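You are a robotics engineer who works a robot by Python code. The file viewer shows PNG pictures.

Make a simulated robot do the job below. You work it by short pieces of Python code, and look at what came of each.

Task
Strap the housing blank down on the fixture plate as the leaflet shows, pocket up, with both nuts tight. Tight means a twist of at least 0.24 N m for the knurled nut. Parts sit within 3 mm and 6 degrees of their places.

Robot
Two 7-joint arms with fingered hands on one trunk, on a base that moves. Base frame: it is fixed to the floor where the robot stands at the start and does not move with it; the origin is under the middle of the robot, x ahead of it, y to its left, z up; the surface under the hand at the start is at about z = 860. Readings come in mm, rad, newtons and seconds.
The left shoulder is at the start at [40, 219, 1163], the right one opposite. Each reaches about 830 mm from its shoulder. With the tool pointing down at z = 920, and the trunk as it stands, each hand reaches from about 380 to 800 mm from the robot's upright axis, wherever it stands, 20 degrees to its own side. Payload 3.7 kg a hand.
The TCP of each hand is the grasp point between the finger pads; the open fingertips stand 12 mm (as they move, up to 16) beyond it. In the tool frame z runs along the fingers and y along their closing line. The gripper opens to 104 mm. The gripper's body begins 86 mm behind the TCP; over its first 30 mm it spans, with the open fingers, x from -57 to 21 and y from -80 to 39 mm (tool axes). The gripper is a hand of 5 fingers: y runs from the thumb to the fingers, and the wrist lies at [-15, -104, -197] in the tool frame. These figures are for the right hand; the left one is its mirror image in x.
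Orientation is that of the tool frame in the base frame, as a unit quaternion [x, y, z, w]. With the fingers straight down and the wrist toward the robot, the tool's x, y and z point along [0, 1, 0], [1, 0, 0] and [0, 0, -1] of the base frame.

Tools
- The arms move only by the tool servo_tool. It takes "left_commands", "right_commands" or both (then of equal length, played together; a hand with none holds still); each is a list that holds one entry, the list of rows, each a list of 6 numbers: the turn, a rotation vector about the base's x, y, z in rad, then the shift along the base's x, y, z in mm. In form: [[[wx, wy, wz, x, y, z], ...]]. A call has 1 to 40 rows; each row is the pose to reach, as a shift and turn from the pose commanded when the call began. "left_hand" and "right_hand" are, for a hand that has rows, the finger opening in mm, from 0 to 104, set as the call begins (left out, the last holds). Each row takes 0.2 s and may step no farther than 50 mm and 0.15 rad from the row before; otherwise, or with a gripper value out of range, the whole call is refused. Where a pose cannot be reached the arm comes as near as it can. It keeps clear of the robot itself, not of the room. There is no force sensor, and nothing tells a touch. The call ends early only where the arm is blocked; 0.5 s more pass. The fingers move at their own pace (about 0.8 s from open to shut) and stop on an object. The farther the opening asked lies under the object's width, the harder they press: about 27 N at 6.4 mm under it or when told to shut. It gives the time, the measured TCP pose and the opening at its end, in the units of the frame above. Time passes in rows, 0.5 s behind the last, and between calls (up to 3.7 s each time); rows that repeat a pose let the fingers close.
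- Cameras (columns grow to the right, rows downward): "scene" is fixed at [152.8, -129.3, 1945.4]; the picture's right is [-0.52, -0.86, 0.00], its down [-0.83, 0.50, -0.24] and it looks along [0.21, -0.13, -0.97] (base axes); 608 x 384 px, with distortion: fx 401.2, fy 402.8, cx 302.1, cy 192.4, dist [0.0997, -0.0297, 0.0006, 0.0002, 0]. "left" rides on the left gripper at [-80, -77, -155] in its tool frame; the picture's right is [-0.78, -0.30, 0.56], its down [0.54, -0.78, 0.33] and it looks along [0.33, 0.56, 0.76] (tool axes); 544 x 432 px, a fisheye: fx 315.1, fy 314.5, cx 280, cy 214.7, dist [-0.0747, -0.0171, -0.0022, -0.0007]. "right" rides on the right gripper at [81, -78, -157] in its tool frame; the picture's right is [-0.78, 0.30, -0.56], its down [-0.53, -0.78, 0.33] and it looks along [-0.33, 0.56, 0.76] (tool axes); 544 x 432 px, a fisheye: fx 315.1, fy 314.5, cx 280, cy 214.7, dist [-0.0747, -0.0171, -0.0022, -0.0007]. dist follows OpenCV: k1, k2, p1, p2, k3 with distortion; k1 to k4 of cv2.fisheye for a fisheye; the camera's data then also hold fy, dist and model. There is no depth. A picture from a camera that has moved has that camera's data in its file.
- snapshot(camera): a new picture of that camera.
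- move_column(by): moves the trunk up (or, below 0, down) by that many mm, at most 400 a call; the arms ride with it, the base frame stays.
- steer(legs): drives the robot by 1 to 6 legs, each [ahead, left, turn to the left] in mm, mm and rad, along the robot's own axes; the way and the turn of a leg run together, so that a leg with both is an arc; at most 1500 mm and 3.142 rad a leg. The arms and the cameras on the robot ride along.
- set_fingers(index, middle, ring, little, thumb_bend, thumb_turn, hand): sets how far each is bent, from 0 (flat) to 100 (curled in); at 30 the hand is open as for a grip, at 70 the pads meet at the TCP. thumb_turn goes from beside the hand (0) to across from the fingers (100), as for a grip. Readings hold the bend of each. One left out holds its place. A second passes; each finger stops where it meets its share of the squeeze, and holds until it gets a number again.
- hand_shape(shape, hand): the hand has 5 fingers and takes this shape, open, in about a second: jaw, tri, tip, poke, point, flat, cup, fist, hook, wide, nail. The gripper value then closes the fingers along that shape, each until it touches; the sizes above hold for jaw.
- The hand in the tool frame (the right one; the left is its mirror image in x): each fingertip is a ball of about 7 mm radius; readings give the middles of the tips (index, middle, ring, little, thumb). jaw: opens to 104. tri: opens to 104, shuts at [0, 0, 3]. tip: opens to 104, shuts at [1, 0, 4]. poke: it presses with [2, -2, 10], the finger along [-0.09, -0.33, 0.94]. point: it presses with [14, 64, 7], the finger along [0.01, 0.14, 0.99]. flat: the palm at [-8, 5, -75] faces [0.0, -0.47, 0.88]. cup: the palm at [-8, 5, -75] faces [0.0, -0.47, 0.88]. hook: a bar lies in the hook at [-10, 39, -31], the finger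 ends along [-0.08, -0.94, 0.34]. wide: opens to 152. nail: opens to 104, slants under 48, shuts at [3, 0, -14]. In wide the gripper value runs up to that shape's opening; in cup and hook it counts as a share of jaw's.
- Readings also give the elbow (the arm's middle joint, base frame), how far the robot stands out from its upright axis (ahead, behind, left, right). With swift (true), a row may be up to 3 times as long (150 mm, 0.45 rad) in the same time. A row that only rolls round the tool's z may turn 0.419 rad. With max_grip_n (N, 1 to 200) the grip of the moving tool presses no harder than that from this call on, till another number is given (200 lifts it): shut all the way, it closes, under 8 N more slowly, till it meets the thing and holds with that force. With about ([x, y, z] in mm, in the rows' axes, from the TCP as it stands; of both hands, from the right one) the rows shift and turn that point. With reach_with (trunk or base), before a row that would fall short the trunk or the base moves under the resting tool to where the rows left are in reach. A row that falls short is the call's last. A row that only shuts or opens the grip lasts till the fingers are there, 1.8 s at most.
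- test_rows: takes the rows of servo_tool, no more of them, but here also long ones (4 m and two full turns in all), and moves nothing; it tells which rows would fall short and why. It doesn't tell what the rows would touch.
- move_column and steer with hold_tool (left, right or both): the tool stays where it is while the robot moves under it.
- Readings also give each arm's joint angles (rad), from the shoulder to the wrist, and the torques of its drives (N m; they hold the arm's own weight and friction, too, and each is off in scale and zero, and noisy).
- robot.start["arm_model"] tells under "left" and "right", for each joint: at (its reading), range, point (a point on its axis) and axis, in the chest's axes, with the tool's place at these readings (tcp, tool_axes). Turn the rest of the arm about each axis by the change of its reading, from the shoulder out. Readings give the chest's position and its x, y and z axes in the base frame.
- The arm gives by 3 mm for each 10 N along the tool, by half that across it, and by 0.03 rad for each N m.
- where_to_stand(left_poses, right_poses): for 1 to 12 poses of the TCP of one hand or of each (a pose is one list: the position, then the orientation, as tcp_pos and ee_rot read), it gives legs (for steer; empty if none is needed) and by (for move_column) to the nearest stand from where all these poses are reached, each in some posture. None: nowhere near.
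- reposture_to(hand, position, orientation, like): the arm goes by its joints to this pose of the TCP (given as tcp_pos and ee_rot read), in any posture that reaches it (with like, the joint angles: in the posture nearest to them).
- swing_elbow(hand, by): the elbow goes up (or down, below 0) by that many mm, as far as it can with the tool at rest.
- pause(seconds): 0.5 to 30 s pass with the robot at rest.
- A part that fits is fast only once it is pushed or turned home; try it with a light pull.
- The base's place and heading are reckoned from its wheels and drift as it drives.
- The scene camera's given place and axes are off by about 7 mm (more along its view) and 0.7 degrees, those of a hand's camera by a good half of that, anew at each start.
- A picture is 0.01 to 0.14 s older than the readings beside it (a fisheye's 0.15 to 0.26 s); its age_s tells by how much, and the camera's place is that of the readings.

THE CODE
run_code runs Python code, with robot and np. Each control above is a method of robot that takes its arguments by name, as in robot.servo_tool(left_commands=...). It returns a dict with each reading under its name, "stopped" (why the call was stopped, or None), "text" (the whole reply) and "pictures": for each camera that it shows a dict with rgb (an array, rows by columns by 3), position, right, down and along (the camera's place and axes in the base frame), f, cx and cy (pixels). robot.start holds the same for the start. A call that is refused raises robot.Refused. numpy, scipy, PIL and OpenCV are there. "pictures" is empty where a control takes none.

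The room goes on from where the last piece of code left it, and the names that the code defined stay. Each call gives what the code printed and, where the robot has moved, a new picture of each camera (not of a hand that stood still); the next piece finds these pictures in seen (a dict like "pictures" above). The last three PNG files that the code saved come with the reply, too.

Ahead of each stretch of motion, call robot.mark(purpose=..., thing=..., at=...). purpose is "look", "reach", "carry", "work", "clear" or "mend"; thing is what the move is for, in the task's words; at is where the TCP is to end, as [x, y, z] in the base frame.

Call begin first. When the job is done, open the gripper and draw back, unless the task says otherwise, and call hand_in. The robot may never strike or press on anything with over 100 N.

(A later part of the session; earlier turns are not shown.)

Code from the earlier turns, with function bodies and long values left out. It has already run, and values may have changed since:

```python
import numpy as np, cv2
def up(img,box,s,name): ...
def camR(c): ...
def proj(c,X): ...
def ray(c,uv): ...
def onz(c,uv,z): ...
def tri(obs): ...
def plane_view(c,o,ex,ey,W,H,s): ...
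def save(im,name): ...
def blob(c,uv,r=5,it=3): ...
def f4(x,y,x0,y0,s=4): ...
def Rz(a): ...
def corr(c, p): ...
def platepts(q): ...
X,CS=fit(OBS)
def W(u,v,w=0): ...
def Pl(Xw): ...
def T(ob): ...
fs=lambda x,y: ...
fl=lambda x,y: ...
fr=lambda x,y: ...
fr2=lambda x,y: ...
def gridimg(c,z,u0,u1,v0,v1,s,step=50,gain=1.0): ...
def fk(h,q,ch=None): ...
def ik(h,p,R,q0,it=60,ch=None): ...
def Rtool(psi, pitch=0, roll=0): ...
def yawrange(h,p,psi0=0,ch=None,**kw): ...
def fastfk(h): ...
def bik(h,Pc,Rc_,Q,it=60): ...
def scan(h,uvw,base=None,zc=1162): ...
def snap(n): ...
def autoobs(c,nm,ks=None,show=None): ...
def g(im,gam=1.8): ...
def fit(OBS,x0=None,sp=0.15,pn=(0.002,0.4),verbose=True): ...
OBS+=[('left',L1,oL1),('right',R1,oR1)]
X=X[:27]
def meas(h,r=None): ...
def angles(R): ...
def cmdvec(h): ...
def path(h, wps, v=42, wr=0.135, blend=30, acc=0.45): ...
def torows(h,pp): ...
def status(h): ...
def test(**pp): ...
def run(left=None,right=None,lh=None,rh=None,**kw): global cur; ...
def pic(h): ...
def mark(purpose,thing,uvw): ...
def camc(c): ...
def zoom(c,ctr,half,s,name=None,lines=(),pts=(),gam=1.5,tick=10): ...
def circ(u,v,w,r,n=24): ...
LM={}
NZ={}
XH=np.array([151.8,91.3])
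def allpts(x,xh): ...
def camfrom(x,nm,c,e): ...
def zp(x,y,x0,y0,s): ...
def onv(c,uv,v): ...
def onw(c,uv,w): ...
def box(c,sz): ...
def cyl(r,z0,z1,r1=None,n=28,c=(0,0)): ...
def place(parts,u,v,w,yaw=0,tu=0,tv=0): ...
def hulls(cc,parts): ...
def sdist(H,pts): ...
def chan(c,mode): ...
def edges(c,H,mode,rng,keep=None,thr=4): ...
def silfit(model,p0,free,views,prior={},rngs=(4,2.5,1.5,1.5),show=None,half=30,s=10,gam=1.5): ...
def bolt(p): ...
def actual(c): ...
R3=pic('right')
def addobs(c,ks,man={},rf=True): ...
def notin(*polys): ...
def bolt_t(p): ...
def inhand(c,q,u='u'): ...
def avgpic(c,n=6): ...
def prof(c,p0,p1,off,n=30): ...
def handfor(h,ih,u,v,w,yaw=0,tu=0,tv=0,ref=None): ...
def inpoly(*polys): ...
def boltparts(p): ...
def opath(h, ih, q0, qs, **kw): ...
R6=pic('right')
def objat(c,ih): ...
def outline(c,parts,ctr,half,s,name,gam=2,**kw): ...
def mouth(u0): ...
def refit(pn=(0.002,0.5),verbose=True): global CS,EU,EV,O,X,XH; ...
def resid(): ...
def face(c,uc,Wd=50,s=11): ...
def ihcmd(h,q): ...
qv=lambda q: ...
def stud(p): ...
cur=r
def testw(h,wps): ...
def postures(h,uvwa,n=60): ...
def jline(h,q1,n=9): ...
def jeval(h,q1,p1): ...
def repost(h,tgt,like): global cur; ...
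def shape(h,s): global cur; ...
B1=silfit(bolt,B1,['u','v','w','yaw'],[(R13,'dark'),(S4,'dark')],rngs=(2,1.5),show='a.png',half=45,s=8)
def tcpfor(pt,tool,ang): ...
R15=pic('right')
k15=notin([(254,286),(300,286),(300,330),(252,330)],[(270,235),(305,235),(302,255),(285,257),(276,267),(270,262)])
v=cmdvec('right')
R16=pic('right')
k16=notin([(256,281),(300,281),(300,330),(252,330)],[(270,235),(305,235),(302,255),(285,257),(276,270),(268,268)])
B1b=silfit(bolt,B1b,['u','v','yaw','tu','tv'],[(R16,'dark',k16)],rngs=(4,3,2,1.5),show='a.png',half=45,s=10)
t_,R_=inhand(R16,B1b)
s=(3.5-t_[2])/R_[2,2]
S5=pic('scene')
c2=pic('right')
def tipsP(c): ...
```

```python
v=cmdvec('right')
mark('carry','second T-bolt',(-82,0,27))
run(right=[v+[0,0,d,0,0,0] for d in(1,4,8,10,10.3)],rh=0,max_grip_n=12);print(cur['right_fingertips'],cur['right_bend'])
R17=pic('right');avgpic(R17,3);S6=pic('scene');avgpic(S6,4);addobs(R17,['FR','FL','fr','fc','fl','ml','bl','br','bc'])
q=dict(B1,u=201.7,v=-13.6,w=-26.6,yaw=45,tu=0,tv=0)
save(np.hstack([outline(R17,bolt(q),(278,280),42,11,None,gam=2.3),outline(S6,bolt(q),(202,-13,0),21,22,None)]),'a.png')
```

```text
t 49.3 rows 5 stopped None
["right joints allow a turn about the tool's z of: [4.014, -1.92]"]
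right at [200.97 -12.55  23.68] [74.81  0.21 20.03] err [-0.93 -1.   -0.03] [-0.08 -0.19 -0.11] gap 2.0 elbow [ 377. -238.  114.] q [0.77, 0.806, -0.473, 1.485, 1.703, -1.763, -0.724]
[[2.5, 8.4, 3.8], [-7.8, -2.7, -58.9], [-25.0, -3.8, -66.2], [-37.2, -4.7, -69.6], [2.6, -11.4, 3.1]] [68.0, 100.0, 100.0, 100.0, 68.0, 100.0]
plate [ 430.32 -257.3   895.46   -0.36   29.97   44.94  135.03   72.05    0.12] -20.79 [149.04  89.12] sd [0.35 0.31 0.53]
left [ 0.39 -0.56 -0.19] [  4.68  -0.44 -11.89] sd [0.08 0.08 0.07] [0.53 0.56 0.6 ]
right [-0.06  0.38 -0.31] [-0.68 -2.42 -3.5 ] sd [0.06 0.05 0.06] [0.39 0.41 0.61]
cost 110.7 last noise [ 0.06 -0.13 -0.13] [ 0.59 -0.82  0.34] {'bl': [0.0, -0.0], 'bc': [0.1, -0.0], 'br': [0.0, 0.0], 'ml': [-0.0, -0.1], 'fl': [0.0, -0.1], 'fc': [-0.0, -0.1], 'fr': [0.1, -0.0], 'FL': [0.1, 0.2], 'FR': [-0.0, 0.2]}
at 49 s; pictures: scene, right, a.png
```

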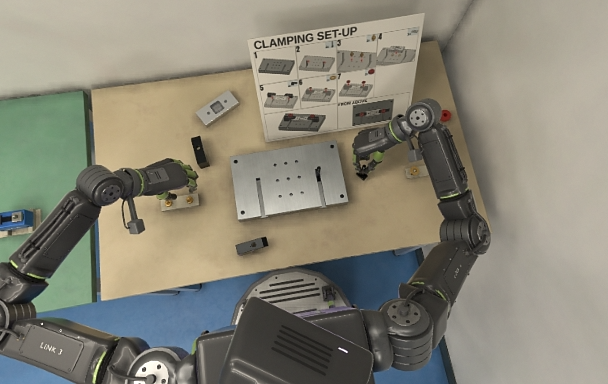

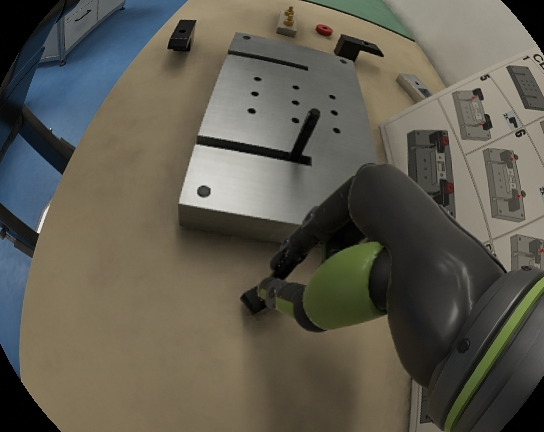

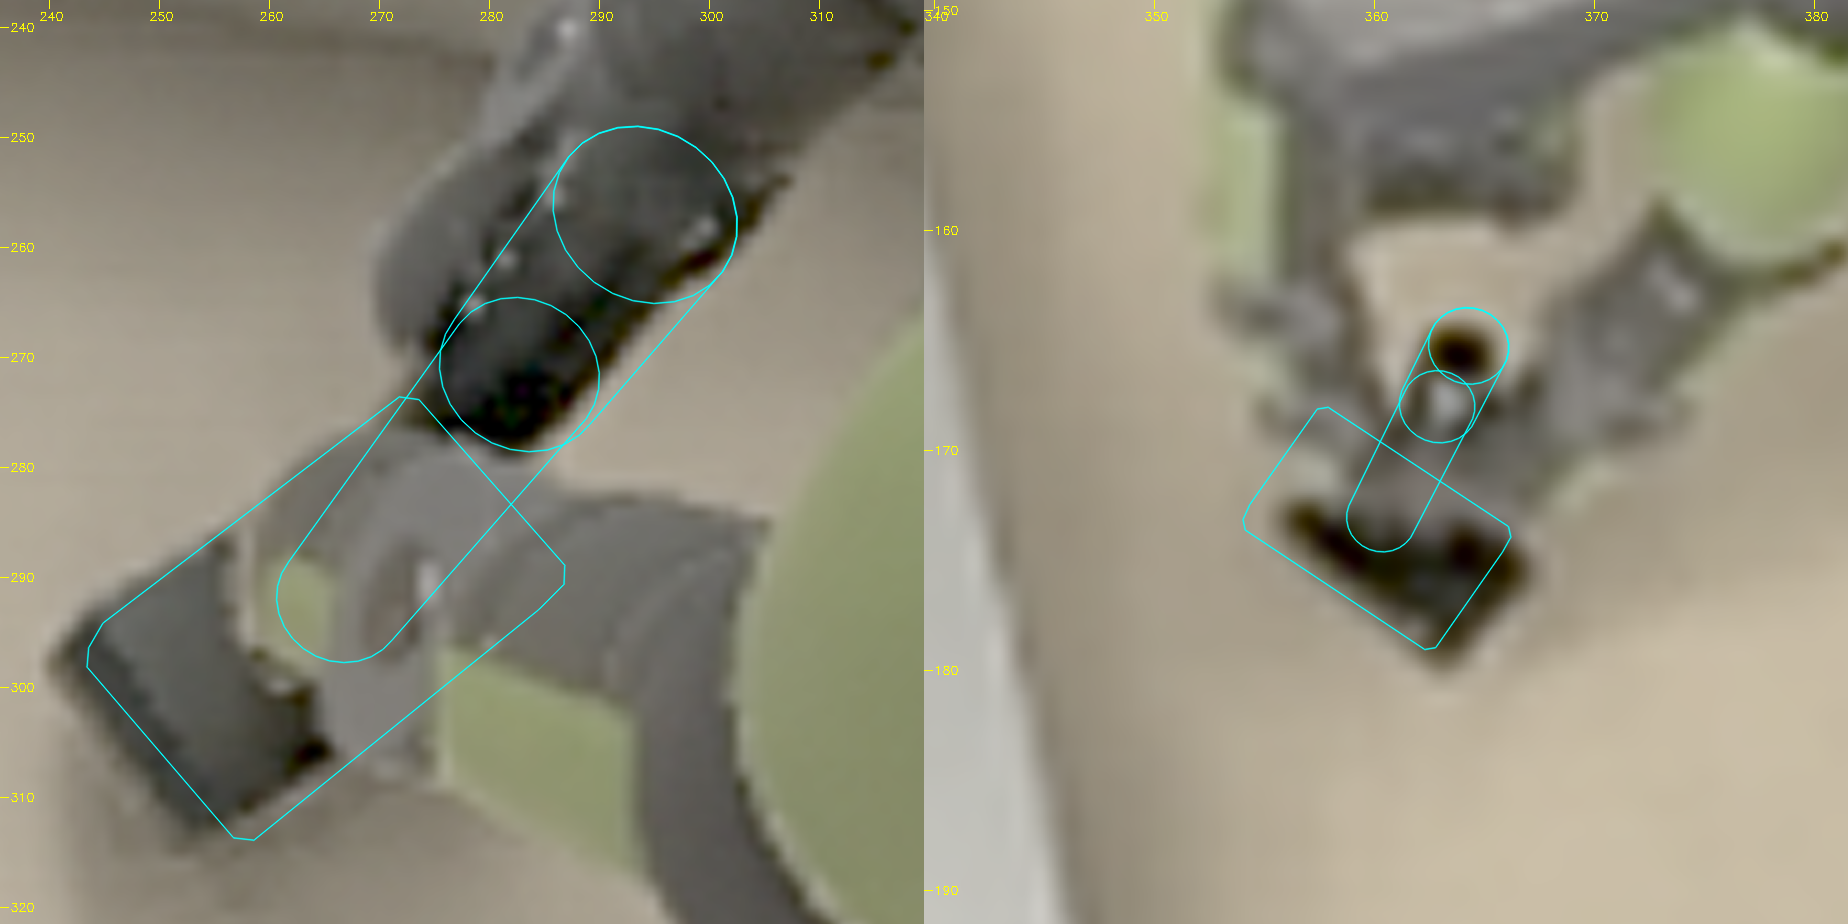

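```python
k17=inpoly([(235,280),(255,280),(254,292),(250,300),(258,303),(263,308),(255,320),(235,310)],[(283,275),(298,260),(302,264),(287,279)])
kS6=inpoly([(353,173),(360,175),(365,173),(370,173),(370,183),(353,183)],[(360,162),(368,162),(368,167),(360,167)])
Bh=silfit(bolt,dict(q,yaw=41,u=202.5,v=-15),['u','v','w','yaw','tu','tv'],[(R17,'dark',k17),(S6,'dark',kS6)],prior=dict(w=0.5,tu=3,tv=3),rngs=(3,2,1.5),show='a.png',half=45,s=8)
IH=ihcmd('right',Bh);print(IH)
def oh(*a,**k): return handfor('right',IH,*a,**k)
wps=[dict(p=oh(200,-20,14,Bh['yaw'],Bh['tu'],Bh['tv']),v=22),oh(130,-50,16,35),oh(-20,-62,16,12),oh(-82,-118,16,0),dict(p=oh(-82,-118,-21.5,0),v=14)]
pp=path('right',wps,v=36,blend=22);pp=np.vstack([pp,pp[-1:]]);test(right=pp)
print(np.round([objat(dict(tcp=W(*p[:3]),Rt=Rtool(*p[3:])),IH)[k] for p in pp for k in'uvw']).reshape(-1,3).T)
```

```text
{'u': (203.93, 0.36), 'v': (-16.04, 0.21), 'w': (-27.07, 0.91), 'yaw': (38.43, 1.71), 'tu': (-1.46, 0.34), 'tv': (-2.46, 0.5)} n [89, 43] med 0.29
(array([-13.51,  -3.16,  48.76]), array([[-0.75, -0.58,  0.33],
       [-0.6 ,  0.8 ,  0.05],
       [-0.29, -0.16, -0.94]]))
every row is in reach
right fingertips at the last pose, as now bent (base frame): [[358.0, -136.0, 922.0], [353.0, -169.0, 977.0], [357.0, -187.0, 978.0], [359.0, -200.0, 978.0], [339.0, -141.0, 922.0]]
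[[ 203.  202.  192.  161.  128.   93.   58.   23.  -12.  -41.  -67.  -82.  -82.  -82.  -82.  -82.]
 [ -16.  -18.  -23.  -37.  -49.  -53.  -56.  -59.  -63.  -81. -105. -118. -118. -118. -118. -118.]
 [ -22.   -9.   11.   15.   16.   16.   16.   16.   16.   16.   16.    4.  -10.  -19.  -21.  -21.]]
at 49 s; pictures: scene, a.png
```

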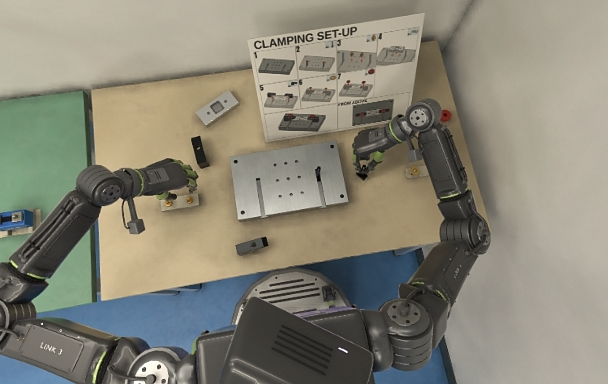

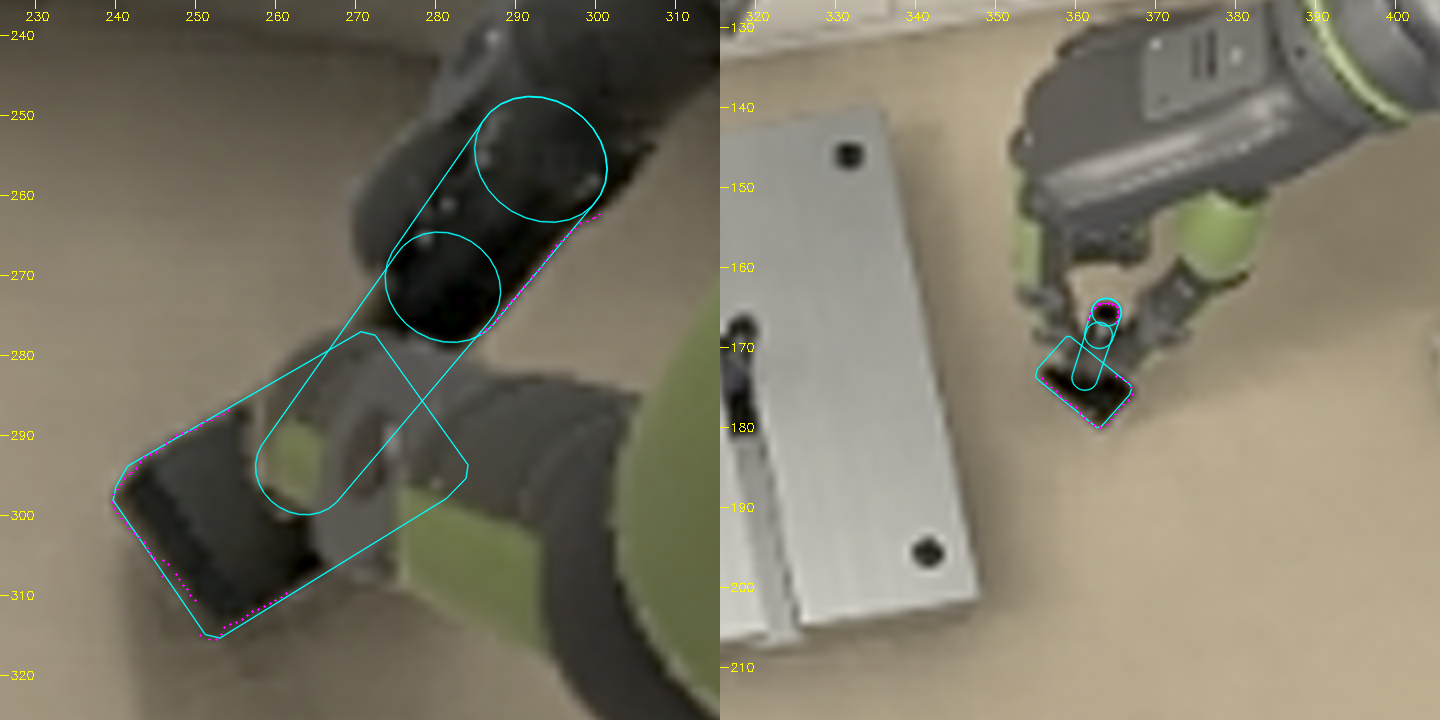

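```python
run(right=pp);print(cur['right_fingertips'])
R18=pic('right');avgpic(R18,3);L10=pic('left');avgpic(L10,4)
q=dict(Bh,u=-82,v=-118,w=-21.5,yaw=0,tu=0,tv=0)
save(np.hstack([outline(R18,bolt(q),(278,280),45,10,None,gam=2.3,lines=[mouth(-82)]),outline(L10,bolt(q),(-82,-110,5),45,10,None,lines=[mouth(-82)])]),'a.png')
zoom(R18,(272,216),(272,216),2,'b.png',pts=[Pl(p) for p in allpts(X,XH).values()],tick=50);zoom(L10,(340,110),(130,110),4,'c.png',pts=[Pl(p) for p in allpts(X,XH).values()],tick=50)
```

```text
t 53.5 rows 16 stopped None
["right joints allow a turn about the tool's z of: [1.92, -4.014]"]
right at [ -80.15 -116.25   29.04] [37.34 -2.81 19.17] err [-0.38 -0.81 -0.04] [-0.05 -0.09 -0.16] gap 0.0 elbow [ 286. -223.   43.] q [0.635, 0.464, -0.852, 2.353, 0.771, -1.48, 0.782]
[[4.7, -2.7, 0.8], [-7.8, -2.7, -58.9], [-25.0, -3.8, -66.2], [-37.2, -4.7, -69.6], [-5.0, 0.9, -1.0]]
b.png x0,y0,s 0 0 2
c.png x0,y0,s 210 0 4
at 53 s; pictures: scene, right, a.png, b.png, c.png
```

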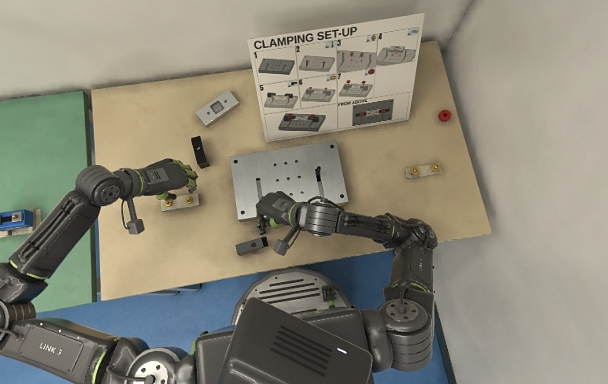

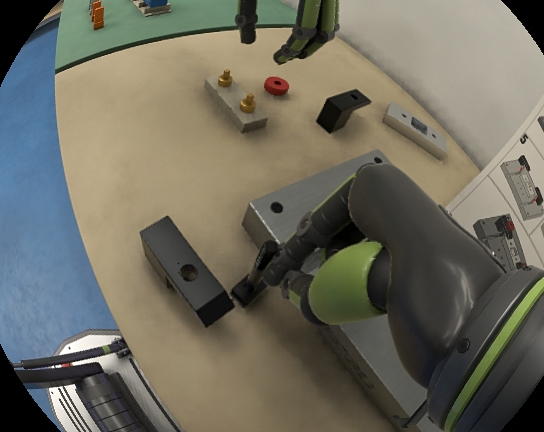

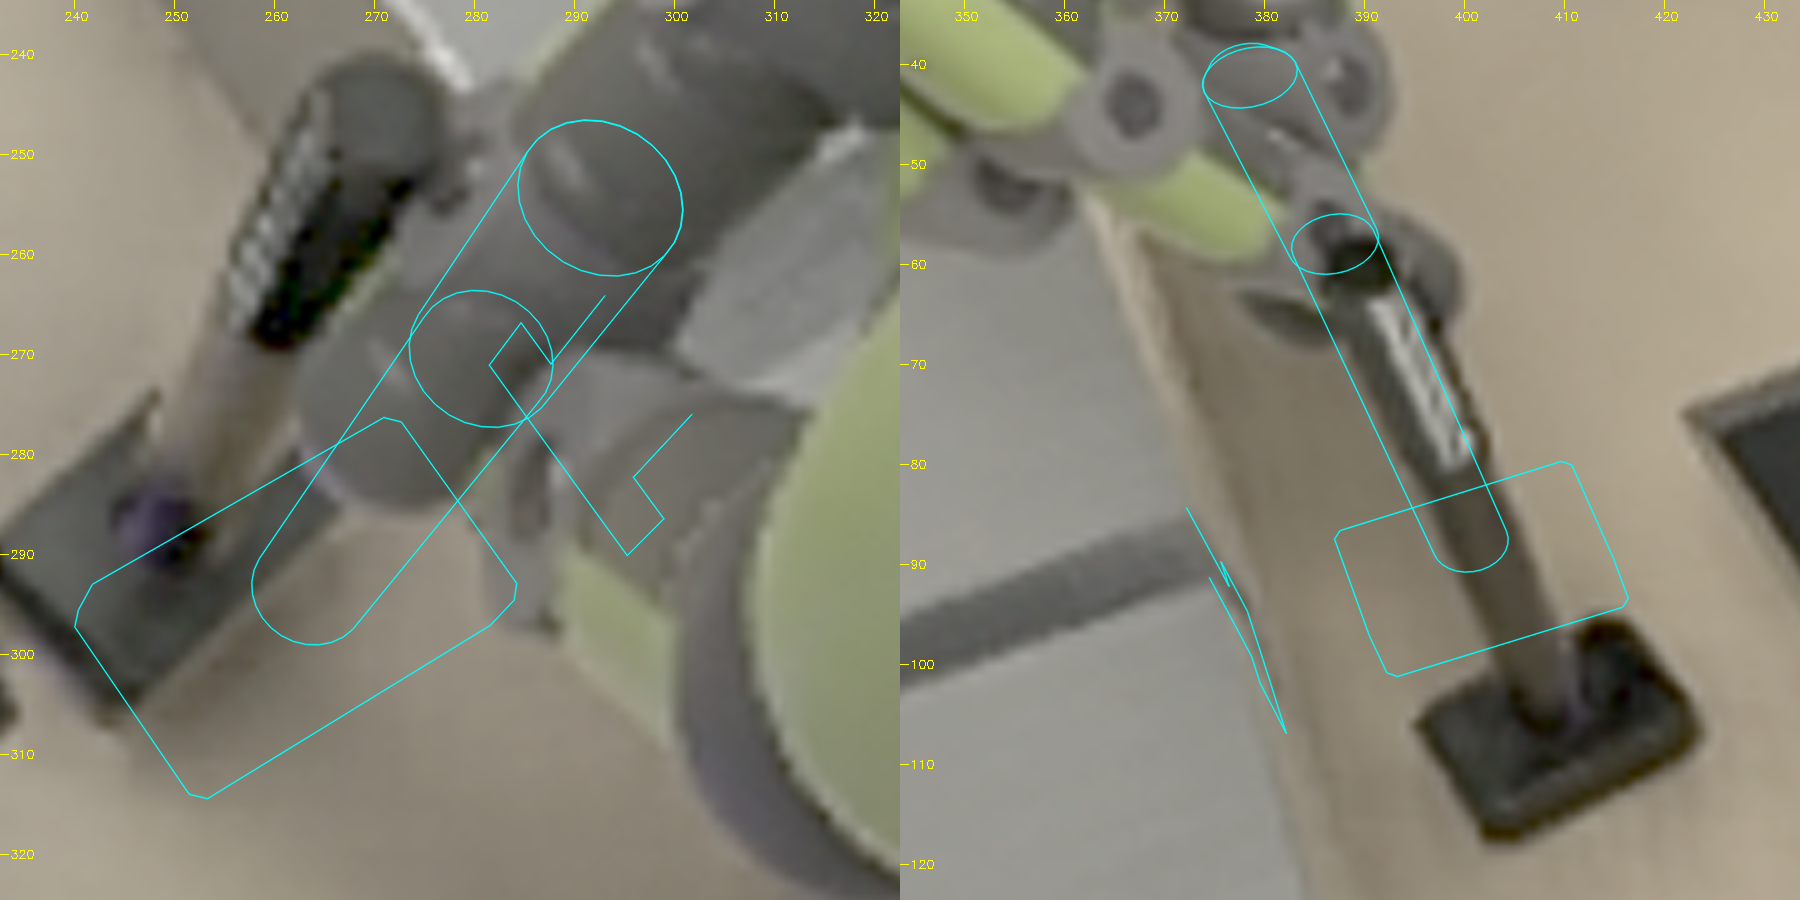

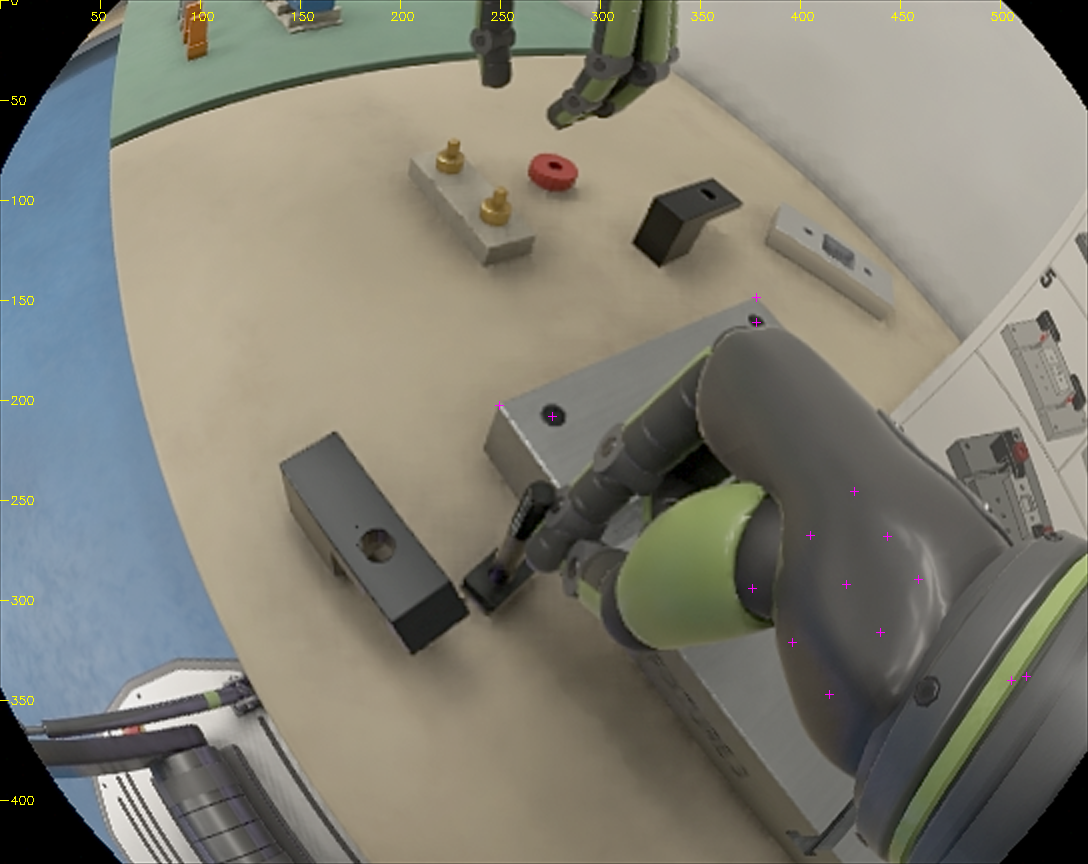

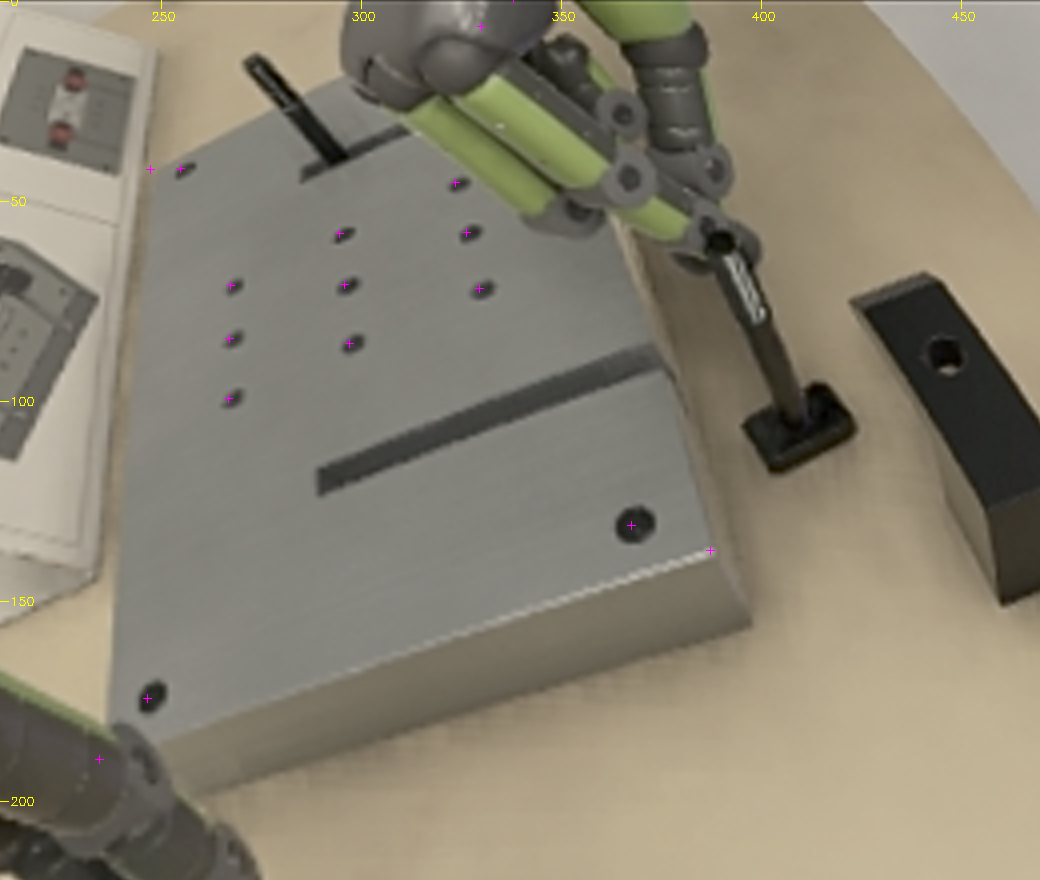

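```python
addobs(L10,['FL','BL','fl','fc','ml','mc','mr','bl','bc','br'],rf=False)
addobs(R18,['FL'],dict(sBh=(188.6,272.7),nL=(277.3,83.0),sAh=(354.2,96.6),kh1=(404.3,115.8),kh2=(433.8,135.5),cFL=(250.3,202.7)))
h_=onw(L10,(409.5,106.5),-32);print(h_)
q=dict(B1,u=h_[0],v=h_[1],w=-36.5,yaw=12,tu=0,tv=0)
k18=notin([(262,272),(272,258),(278,248),(300,248),(300,290),(262,288)]);k10=notin([(375,45),(405,45),(402,72),(396,66),(385,68),(375,68)])
B1=silfit(bolt,q,['u','v','w','yaw'],[(R18,'dark',k18),(L10,'dark',k10)],rngs=(5,4,3,2,1.5),show='a.png',half=45,s=9)
t_,R_=inhand(R18,B1);print([t_+R_[:,2]*s for s in(50,62,70,80)])
def strapparts(p):
    L0_,L1_,Wd,T,Hh,hl=p['L0'],p['L1'],p['Wd']/2,p['T'],p['H'],p['hl']
    bar=np.array([[x,y,z] for y in(-Wd,Wd) for x,z in((-L0_,Hh),(-L0_,Hh-T),(L1_,Hh-T),(L1_,Hh-p['cz']),(L1_-p['cx'],Hh))])
    return [bar,box((-L0_+hl/2,0,Hh/2),(hl,2*Wd,Hh))]
def strap(p): return place(strapparts(p),p['u'],p['v'],p['w'],p['yaw'],p.get('tu',0),p.get('tv',0))
h_=Pl(LM['sBh']);print(h_)
SB=dict(u=h_[0],v=h_[1],w=-36.3,yaw=5,L0=46,L1=36,Wd=26,T=13,H=42,hl=28,cz=7,cx=9)
SB=silfit(strap,SB,['yaw','L0','L1','Wd','T','H','hl','cz','cx','v'],[(R18,'dark'),(L10,'dark'),(R6,'dark'),(R3,'dark')],rngs=(6,5,4,3,2,1.5),show='b.png',half=62,s=4)
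```

```text
plate [ 430.27 -257.35  895.48   -0.36   29.96   44.92  135.     72.02    0.11] -20.8 [148.84  89.08] sd [0.33 0.28 0.53]
left [ 0.34 -0.54 -0.18] [  4.67  -0.22 -11.89] sd [0.07 0.07 0.06] [0.49 0.53 0.56]
right [-0.06  0.38 -0.31] [-0.74 -2.39 -3.46] sd [0.06 0.05 0.06] [0.36 0.4  0.59]
cost 118.4 last noise [0.   0.   0.03] [-0.17  0.06 -0.16] {'FL': [0.0, 0.2], 'sBh': [0.1, -0.4], 'nL': [-0.1, -0.1], 'sAh': [-0.1, 0.0], 'kh1': [-0.1, -0.2], 'kh2': [0.1, -0.1], 'cFL': [-0.4, -0.6]}
[ -94.41 -118.75  -32.  ]
{'u': (-95.26, 0.07), 'v': (-118.98, 0.06), 'w': (-35.28, 0.15), 'yaw': (13.23, 0.61)} n [177, 170] med 0.32
[array([ 8.15,  6.21, 18.13]), array([12.09,  6.77,  6.81]), array([14.71,  7.14, -0.74]), array([ 18.  ,   7.6 , -10.17])]
[-116.89 -162.36    5.71]
{'yaw': (6.93, 0.06), 'L0': (45.88, 0.08), 'L1': (35.65, 0.07), 'Wd': (25.1, 0.07), 'T': (11.29, 0.17), 'H': (41.98, 0.1), 'hl': (34.43, 0.2), 'cz': (6.65, 0.2), 'cx': (12.76, 0.85), 'v': (-162.38, 0.04)} n [432, 249, 268, 215] med 0.2
at 53 s; pictures: a.png, b.png
```

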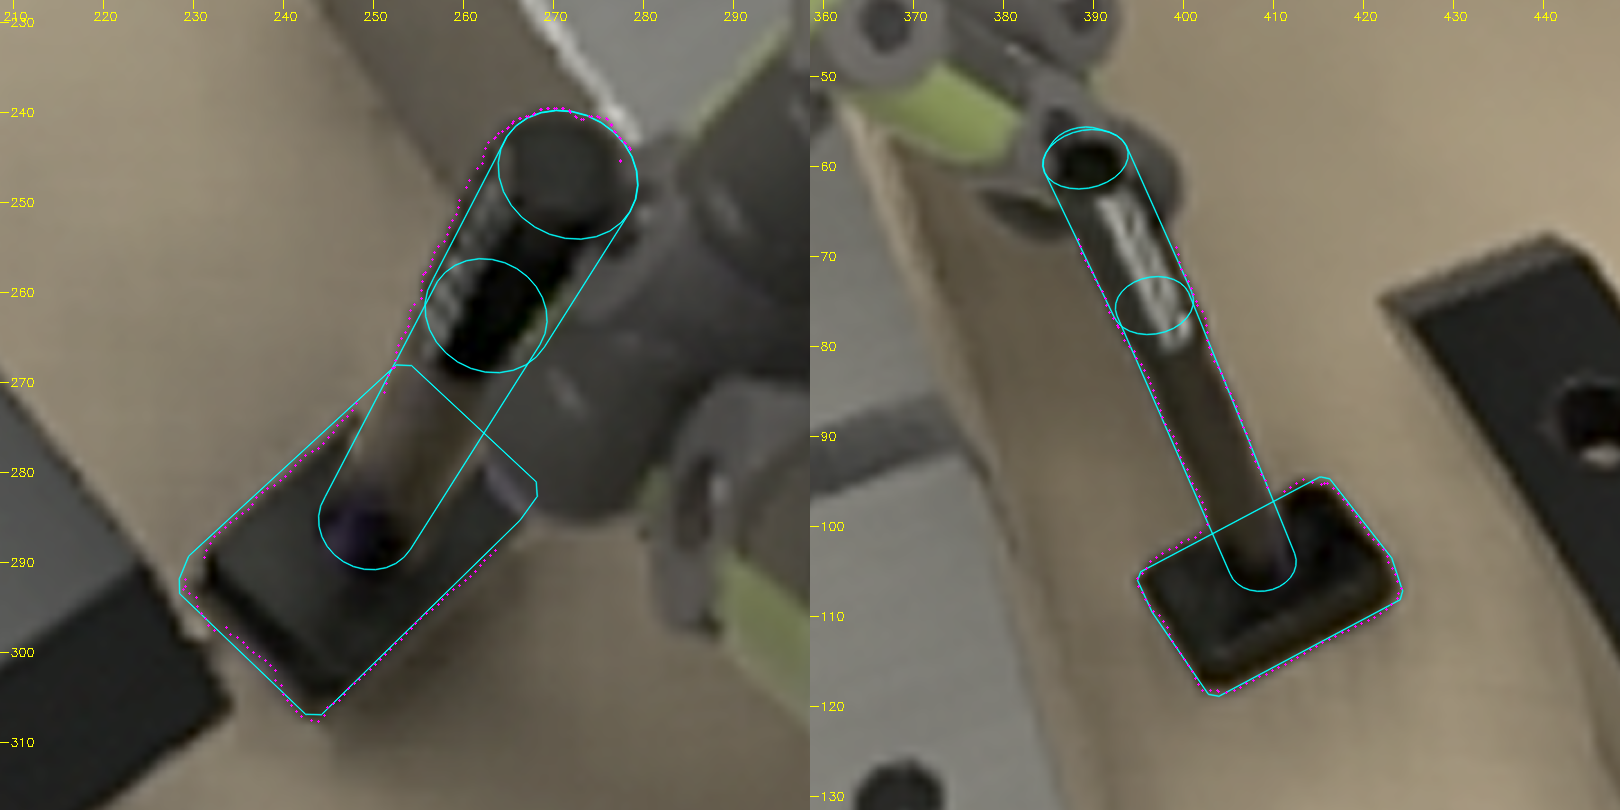

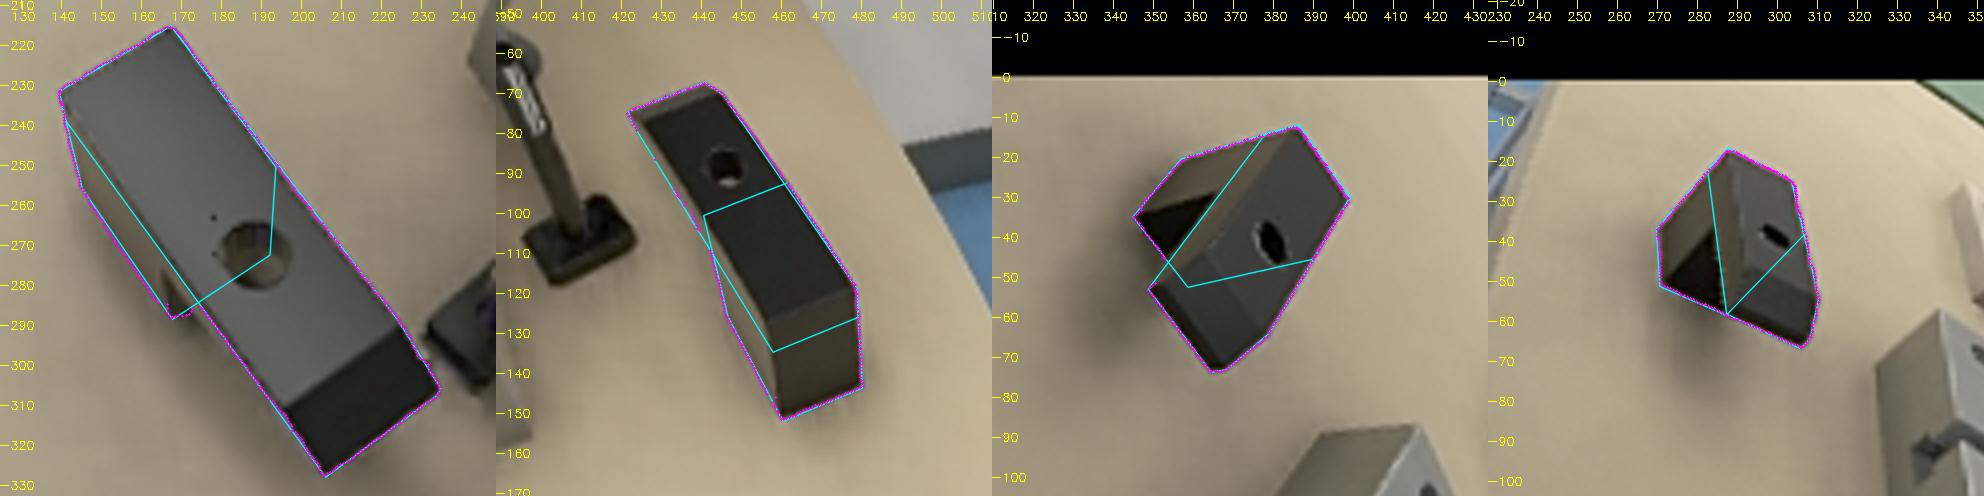

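```python
R19=pic('right');avgpic(R19,3);L11=pic('left');avgpic(L11,4)
print(R19['position'],R18['position'],blob(R19,(276.5,207.5),9),blob(R18,(276.5,207.5),9))
addobs(L11,['FL','BL','fl','fc','ml','mc','mr','bl','bc','br'],rf=False)
addobs(R19,['FL'],dict(sBh=(188.6,272.7),nL=(277.3,83.0),sAh=(354.2,96.6),kh1=(404.3,115.8),kh2=(433.8,135.5),cFL=(250.3,202.7)))
B1=silfit(bolt,B1,['u','v','w','yaw','tu','tv'],[(R19,'dark',k18),(L11,'dark',k10)],rngs=(4,3,2,1.5),show='a.png',half=45,s=9)
```

```text
[ 259.4 -140.1 1096.1] [ 259.4 -140.1 1096.1] [276.25 207.2 ] [276.25 207.2 ]
plate [ 430.25 -257.37  895.52   -0.36   29.96   44.92  134.99   72.      0.1 ] -20.8 [148.71  89.06] sd [0.32 0.26 0.52]
left [ 0.31 -0.53 -0.17] [  4.64  -0.02 -11.93] sd [0.07 0.07 0.06] [0.47 0.52 0.54]
right [-0.07  0.38 -0.31] [-0.75 -2.37 -3.45] sd [0.06 0.05 0.05] [0.34 0.39 0.59]
cost 124.0 last noise [0.   0.   0.02] [-0.16  0.02 -0.14] {'FL': [0.0, 0.1], 'sBh': [0.1, -0.3], 'nL': [-0.1, -0.1], 'sAh': [-0.1, 0.0], 'kh1': [-0.1, -0.2], 'kh2': [0.1, -0.1], 'cFL': [-0.3, -0.5]}
{'u': (-94.92, 0.08), 'v': (-118.76, 0.1), 'w': (-35.81, 0.16), 'yaw': (12.21, 0.5), 'tu': (0.43, 0.13), 'tv': (-0.73, 0.1)} n [189, 168] med 0.21
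at 53 s; pictures: a.png
```

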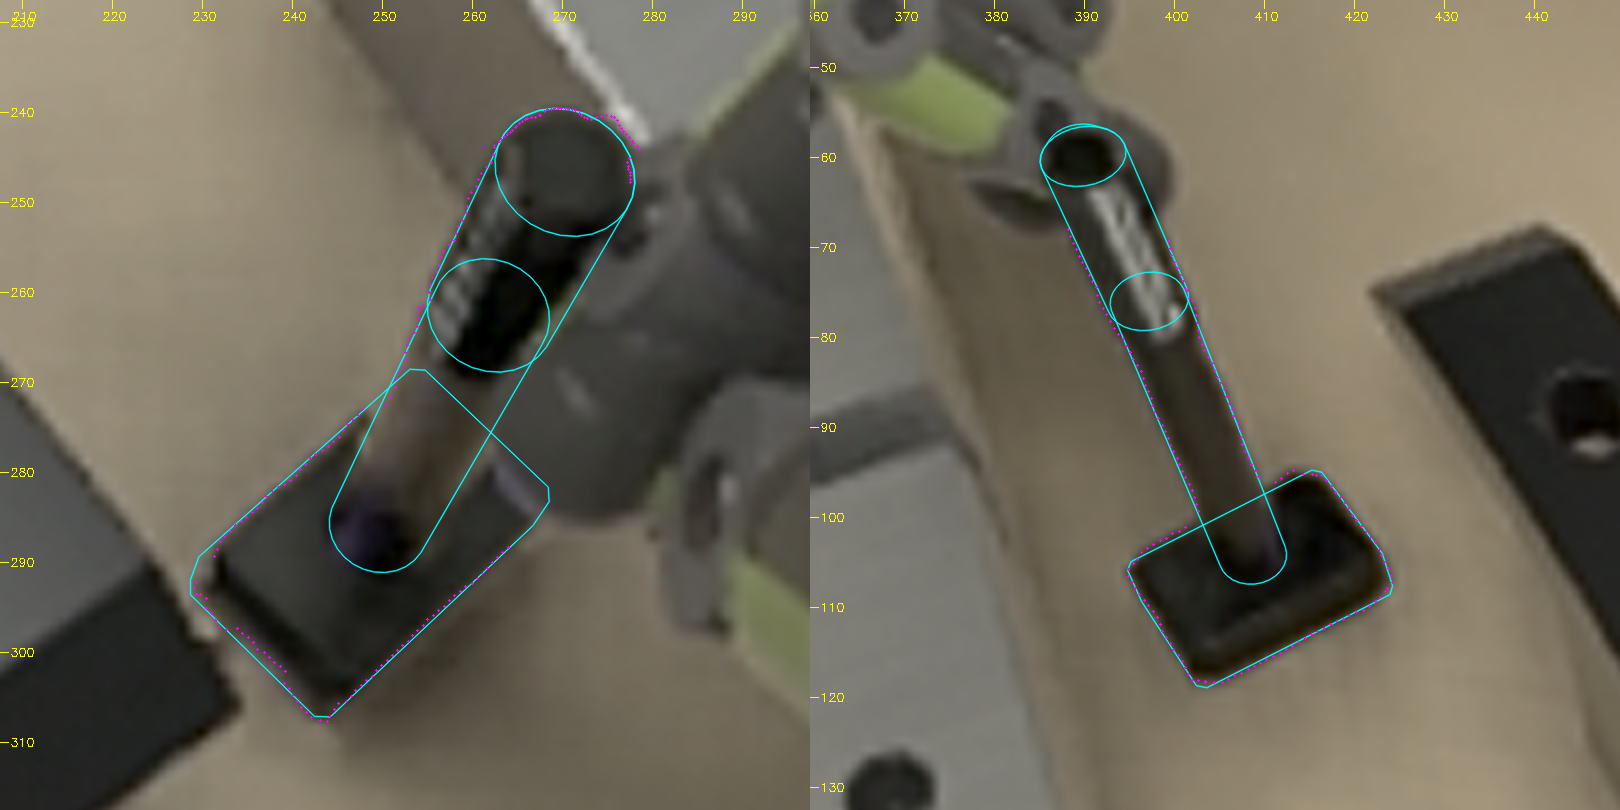

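```python
for k in range(2):OBS.pop();CS.pop();NZ.pop(len(OBS))
refit(verbose=False);B1.update(u=-95.2,v=-119.0,w=-36.2,yaw=12.5,tu=0,tv=0)
v=cmdvec('right');a=v+[7,7,0,0,0,0];b=np.array([-80,-93,21,60,0,0.])
testw('right',[a,b,(-93,-116,19,60,0,0),(-82,-108,34,47,0,0),(-82,0,34,47,0,0),(-70,-10,90,47,0,0)])
mark('mend','second T-bolt',(-93,-116,19))
run(right=[v+[3,3,0,0,0,0],a])
run(right=path('right',[b],v=14,wr=0.11),rh=11);print(cur['right_fingertips'],cur['right_bend'])
cur=robot.set_fingers(hand='right',middle=66,thumb_bend=56);print(cur['right_fingertips'],cur['right_bend'])
R20=pic('right');avgpic(R20,3)
outline(R20,bolt(B1),(275,270),70,7,'a.png',pts=tipsP(R20))
```

```text
['every row is in reach']
t 54.2 rows 2 stopped None
["right joints allow a turn about the tool's z of: [1.92, -3.84]"]
right at [ -72.47 -108.69   30.12] [37.35 -2.81 19.17] err [ 0.35 -0.27  1.06] [-0.05 -0.09 -0.16] gap 0.0 elbow [ 294. -225.   44.] q [0.639, 0.487, -0.829, 2.337, 0.803, -1.461, 0.756]
t 56.1 rows 7 stopped None
["right joints allow a turn about the tool's z of: [0.873, -3.665]"]
right at [-81.1  -92.18  21.22] [59.72 -0.05 -0.1 ] err [-1.1   0.82  0.22] [ 0.11 -0.01 -0.28] gap 11.7 elbow [ 272. -177.   79.] q [0.843, 0.421, -0.998, 2.224, 0.864, -1.504, 0.365]
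[[1.4, 12.3, 4.3], [-8.5, -3.4, -46.7], [-25.3, -6.8, -56.4], [-36.3, -9.0, -62.3], [0.4, -13.5, 3.6]] [65.0, 93.0, 95.0, 96.0, 65.0, 100.0]
[[1.4, 12.3, 4.3], [-8.9, 0.0, -35.1], [-25.3, -6.8, -56.4], [-36.3, -9.0, -62.3], [-1.2, -25.8, 3.1]] [65.0, 85.0, 95.0, 96.0, 58.0, 100.0]
a.png [205 200] 7
at 57 s; pictures: scene, right, a.png
```

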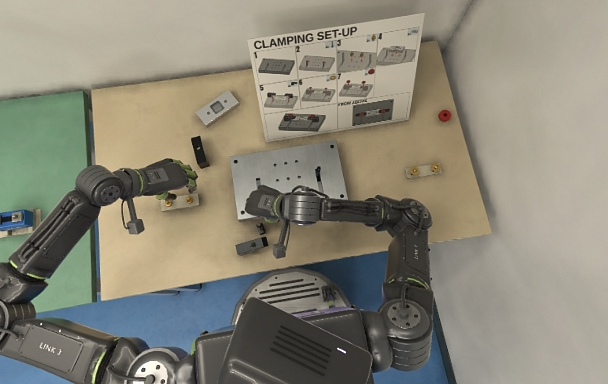

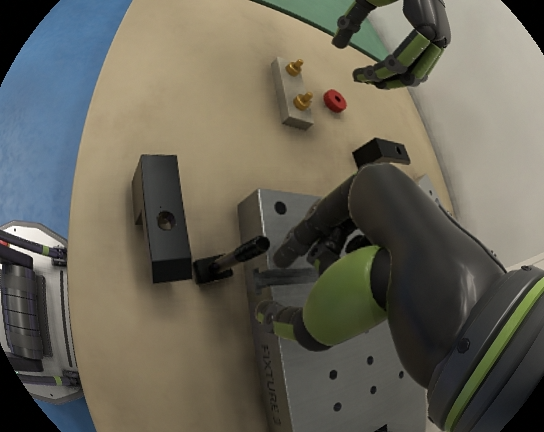

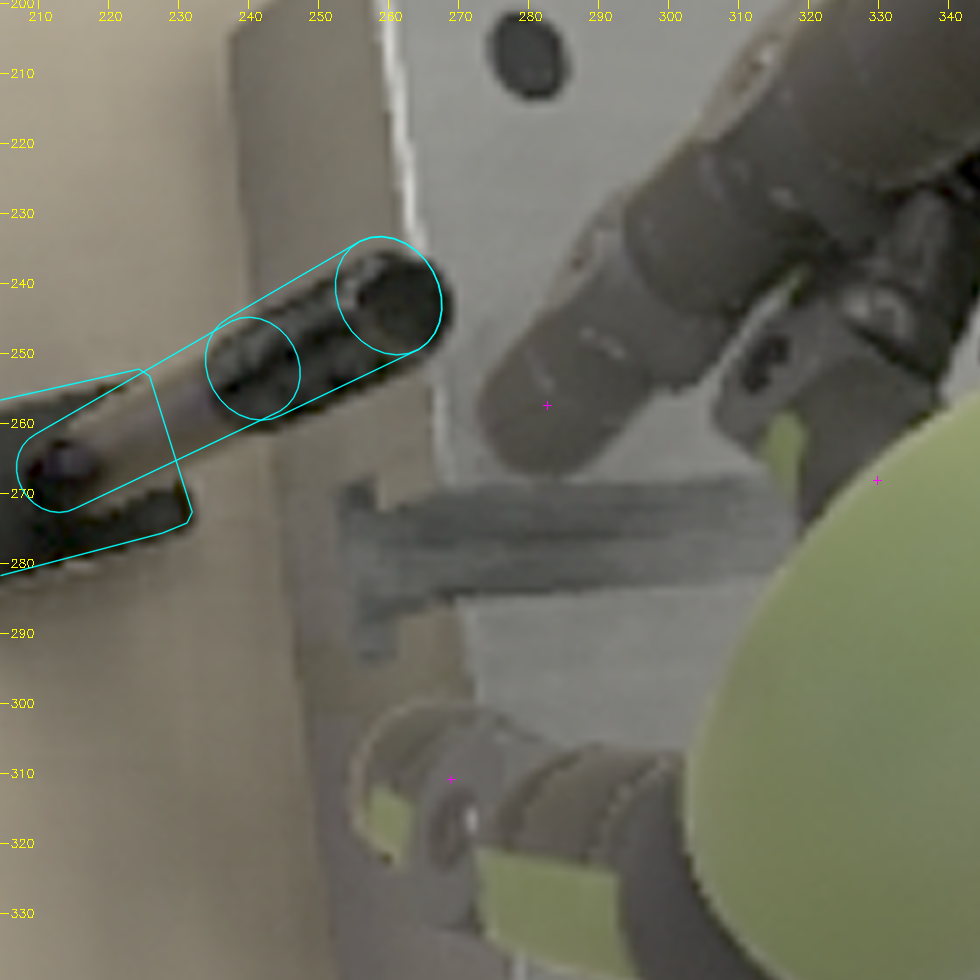

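```python
ang=(60,0,20);tg=tcpfor((-95.2,-119.0,-36.3+47),(0.8,-1.2,3.5),ang);print(tg)
tg[:3]+=[0.6,0.0,-0.3]
pp=path('right',[dict(p=tg,v=7)],wr=0.07);pp=np.vstack([pp,pp[-1:]]);test(right=pp);print(np.round(pp[:,:3]))
run(right=pp,rh=22);print(cur['right_fingertips'],cur['right_bend'])
R21=pic('right');avgpic(R21,3);L12=pic('left');avgpic(L12,3)
save(np.hstack([outline(R21,bolt(B1),(278,280),45,10,None,gam=2.3,pts=tipsP(R21)),outline(L12,bolt(B1),(-95,-119,5),45,10,None,pts=tipsP(R21))]),'a.png')
```

```text
[ -95.26 -116.71   13.72   60.      0.     20.  ]
every row is in reach
right fingertips at the last pose, as now bent (base frame): [[363.0, -118.0, 905.0], [368.0, -143.0, 939.0], [376.0, -165.0, 953.0], [383.0, -176.0, 955.0], [335.0, -143.0, 906.0]]
[[ -81.  -94.   21.]
 [ -82.  -96.   20.]
 [ -85. -101.   19.]
 [ -87. -105.   17.]
 [ -90. -109.   16.]
 [ -93. -113.   15.]
 [ -94. -116.   14.]
 [ -95. -117.   13.]
 [ -95. -117.   13.]]
t 59.2 rows 9 stopped None
["right joints allow a turn about the tool's z of: [2.443, -3.316]"]
right at [ -93.57 -115.96   14.42] [60.3   0.16 20.04] err [1.1  0.75 1.  ] [-0.11 -0.11  0.35] gap 23.5 elbow [ 279. -201.   56.] q [0.735, 0.436, -0.888, 2.112, 1.14, -1.389, 0.333]
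[[0.4, 16.9, 4.3], [-9.6, -4.2, -46.8], [-25.3, -6.8, -56.4], [-36.3, -9.0, -62.3], [-0.2, -19.9, 3.6]] [61.0, 93.0, 95.0, 96.0, 60.0, 100.0]
at 59 s; pictures: scene, right, a.png
```

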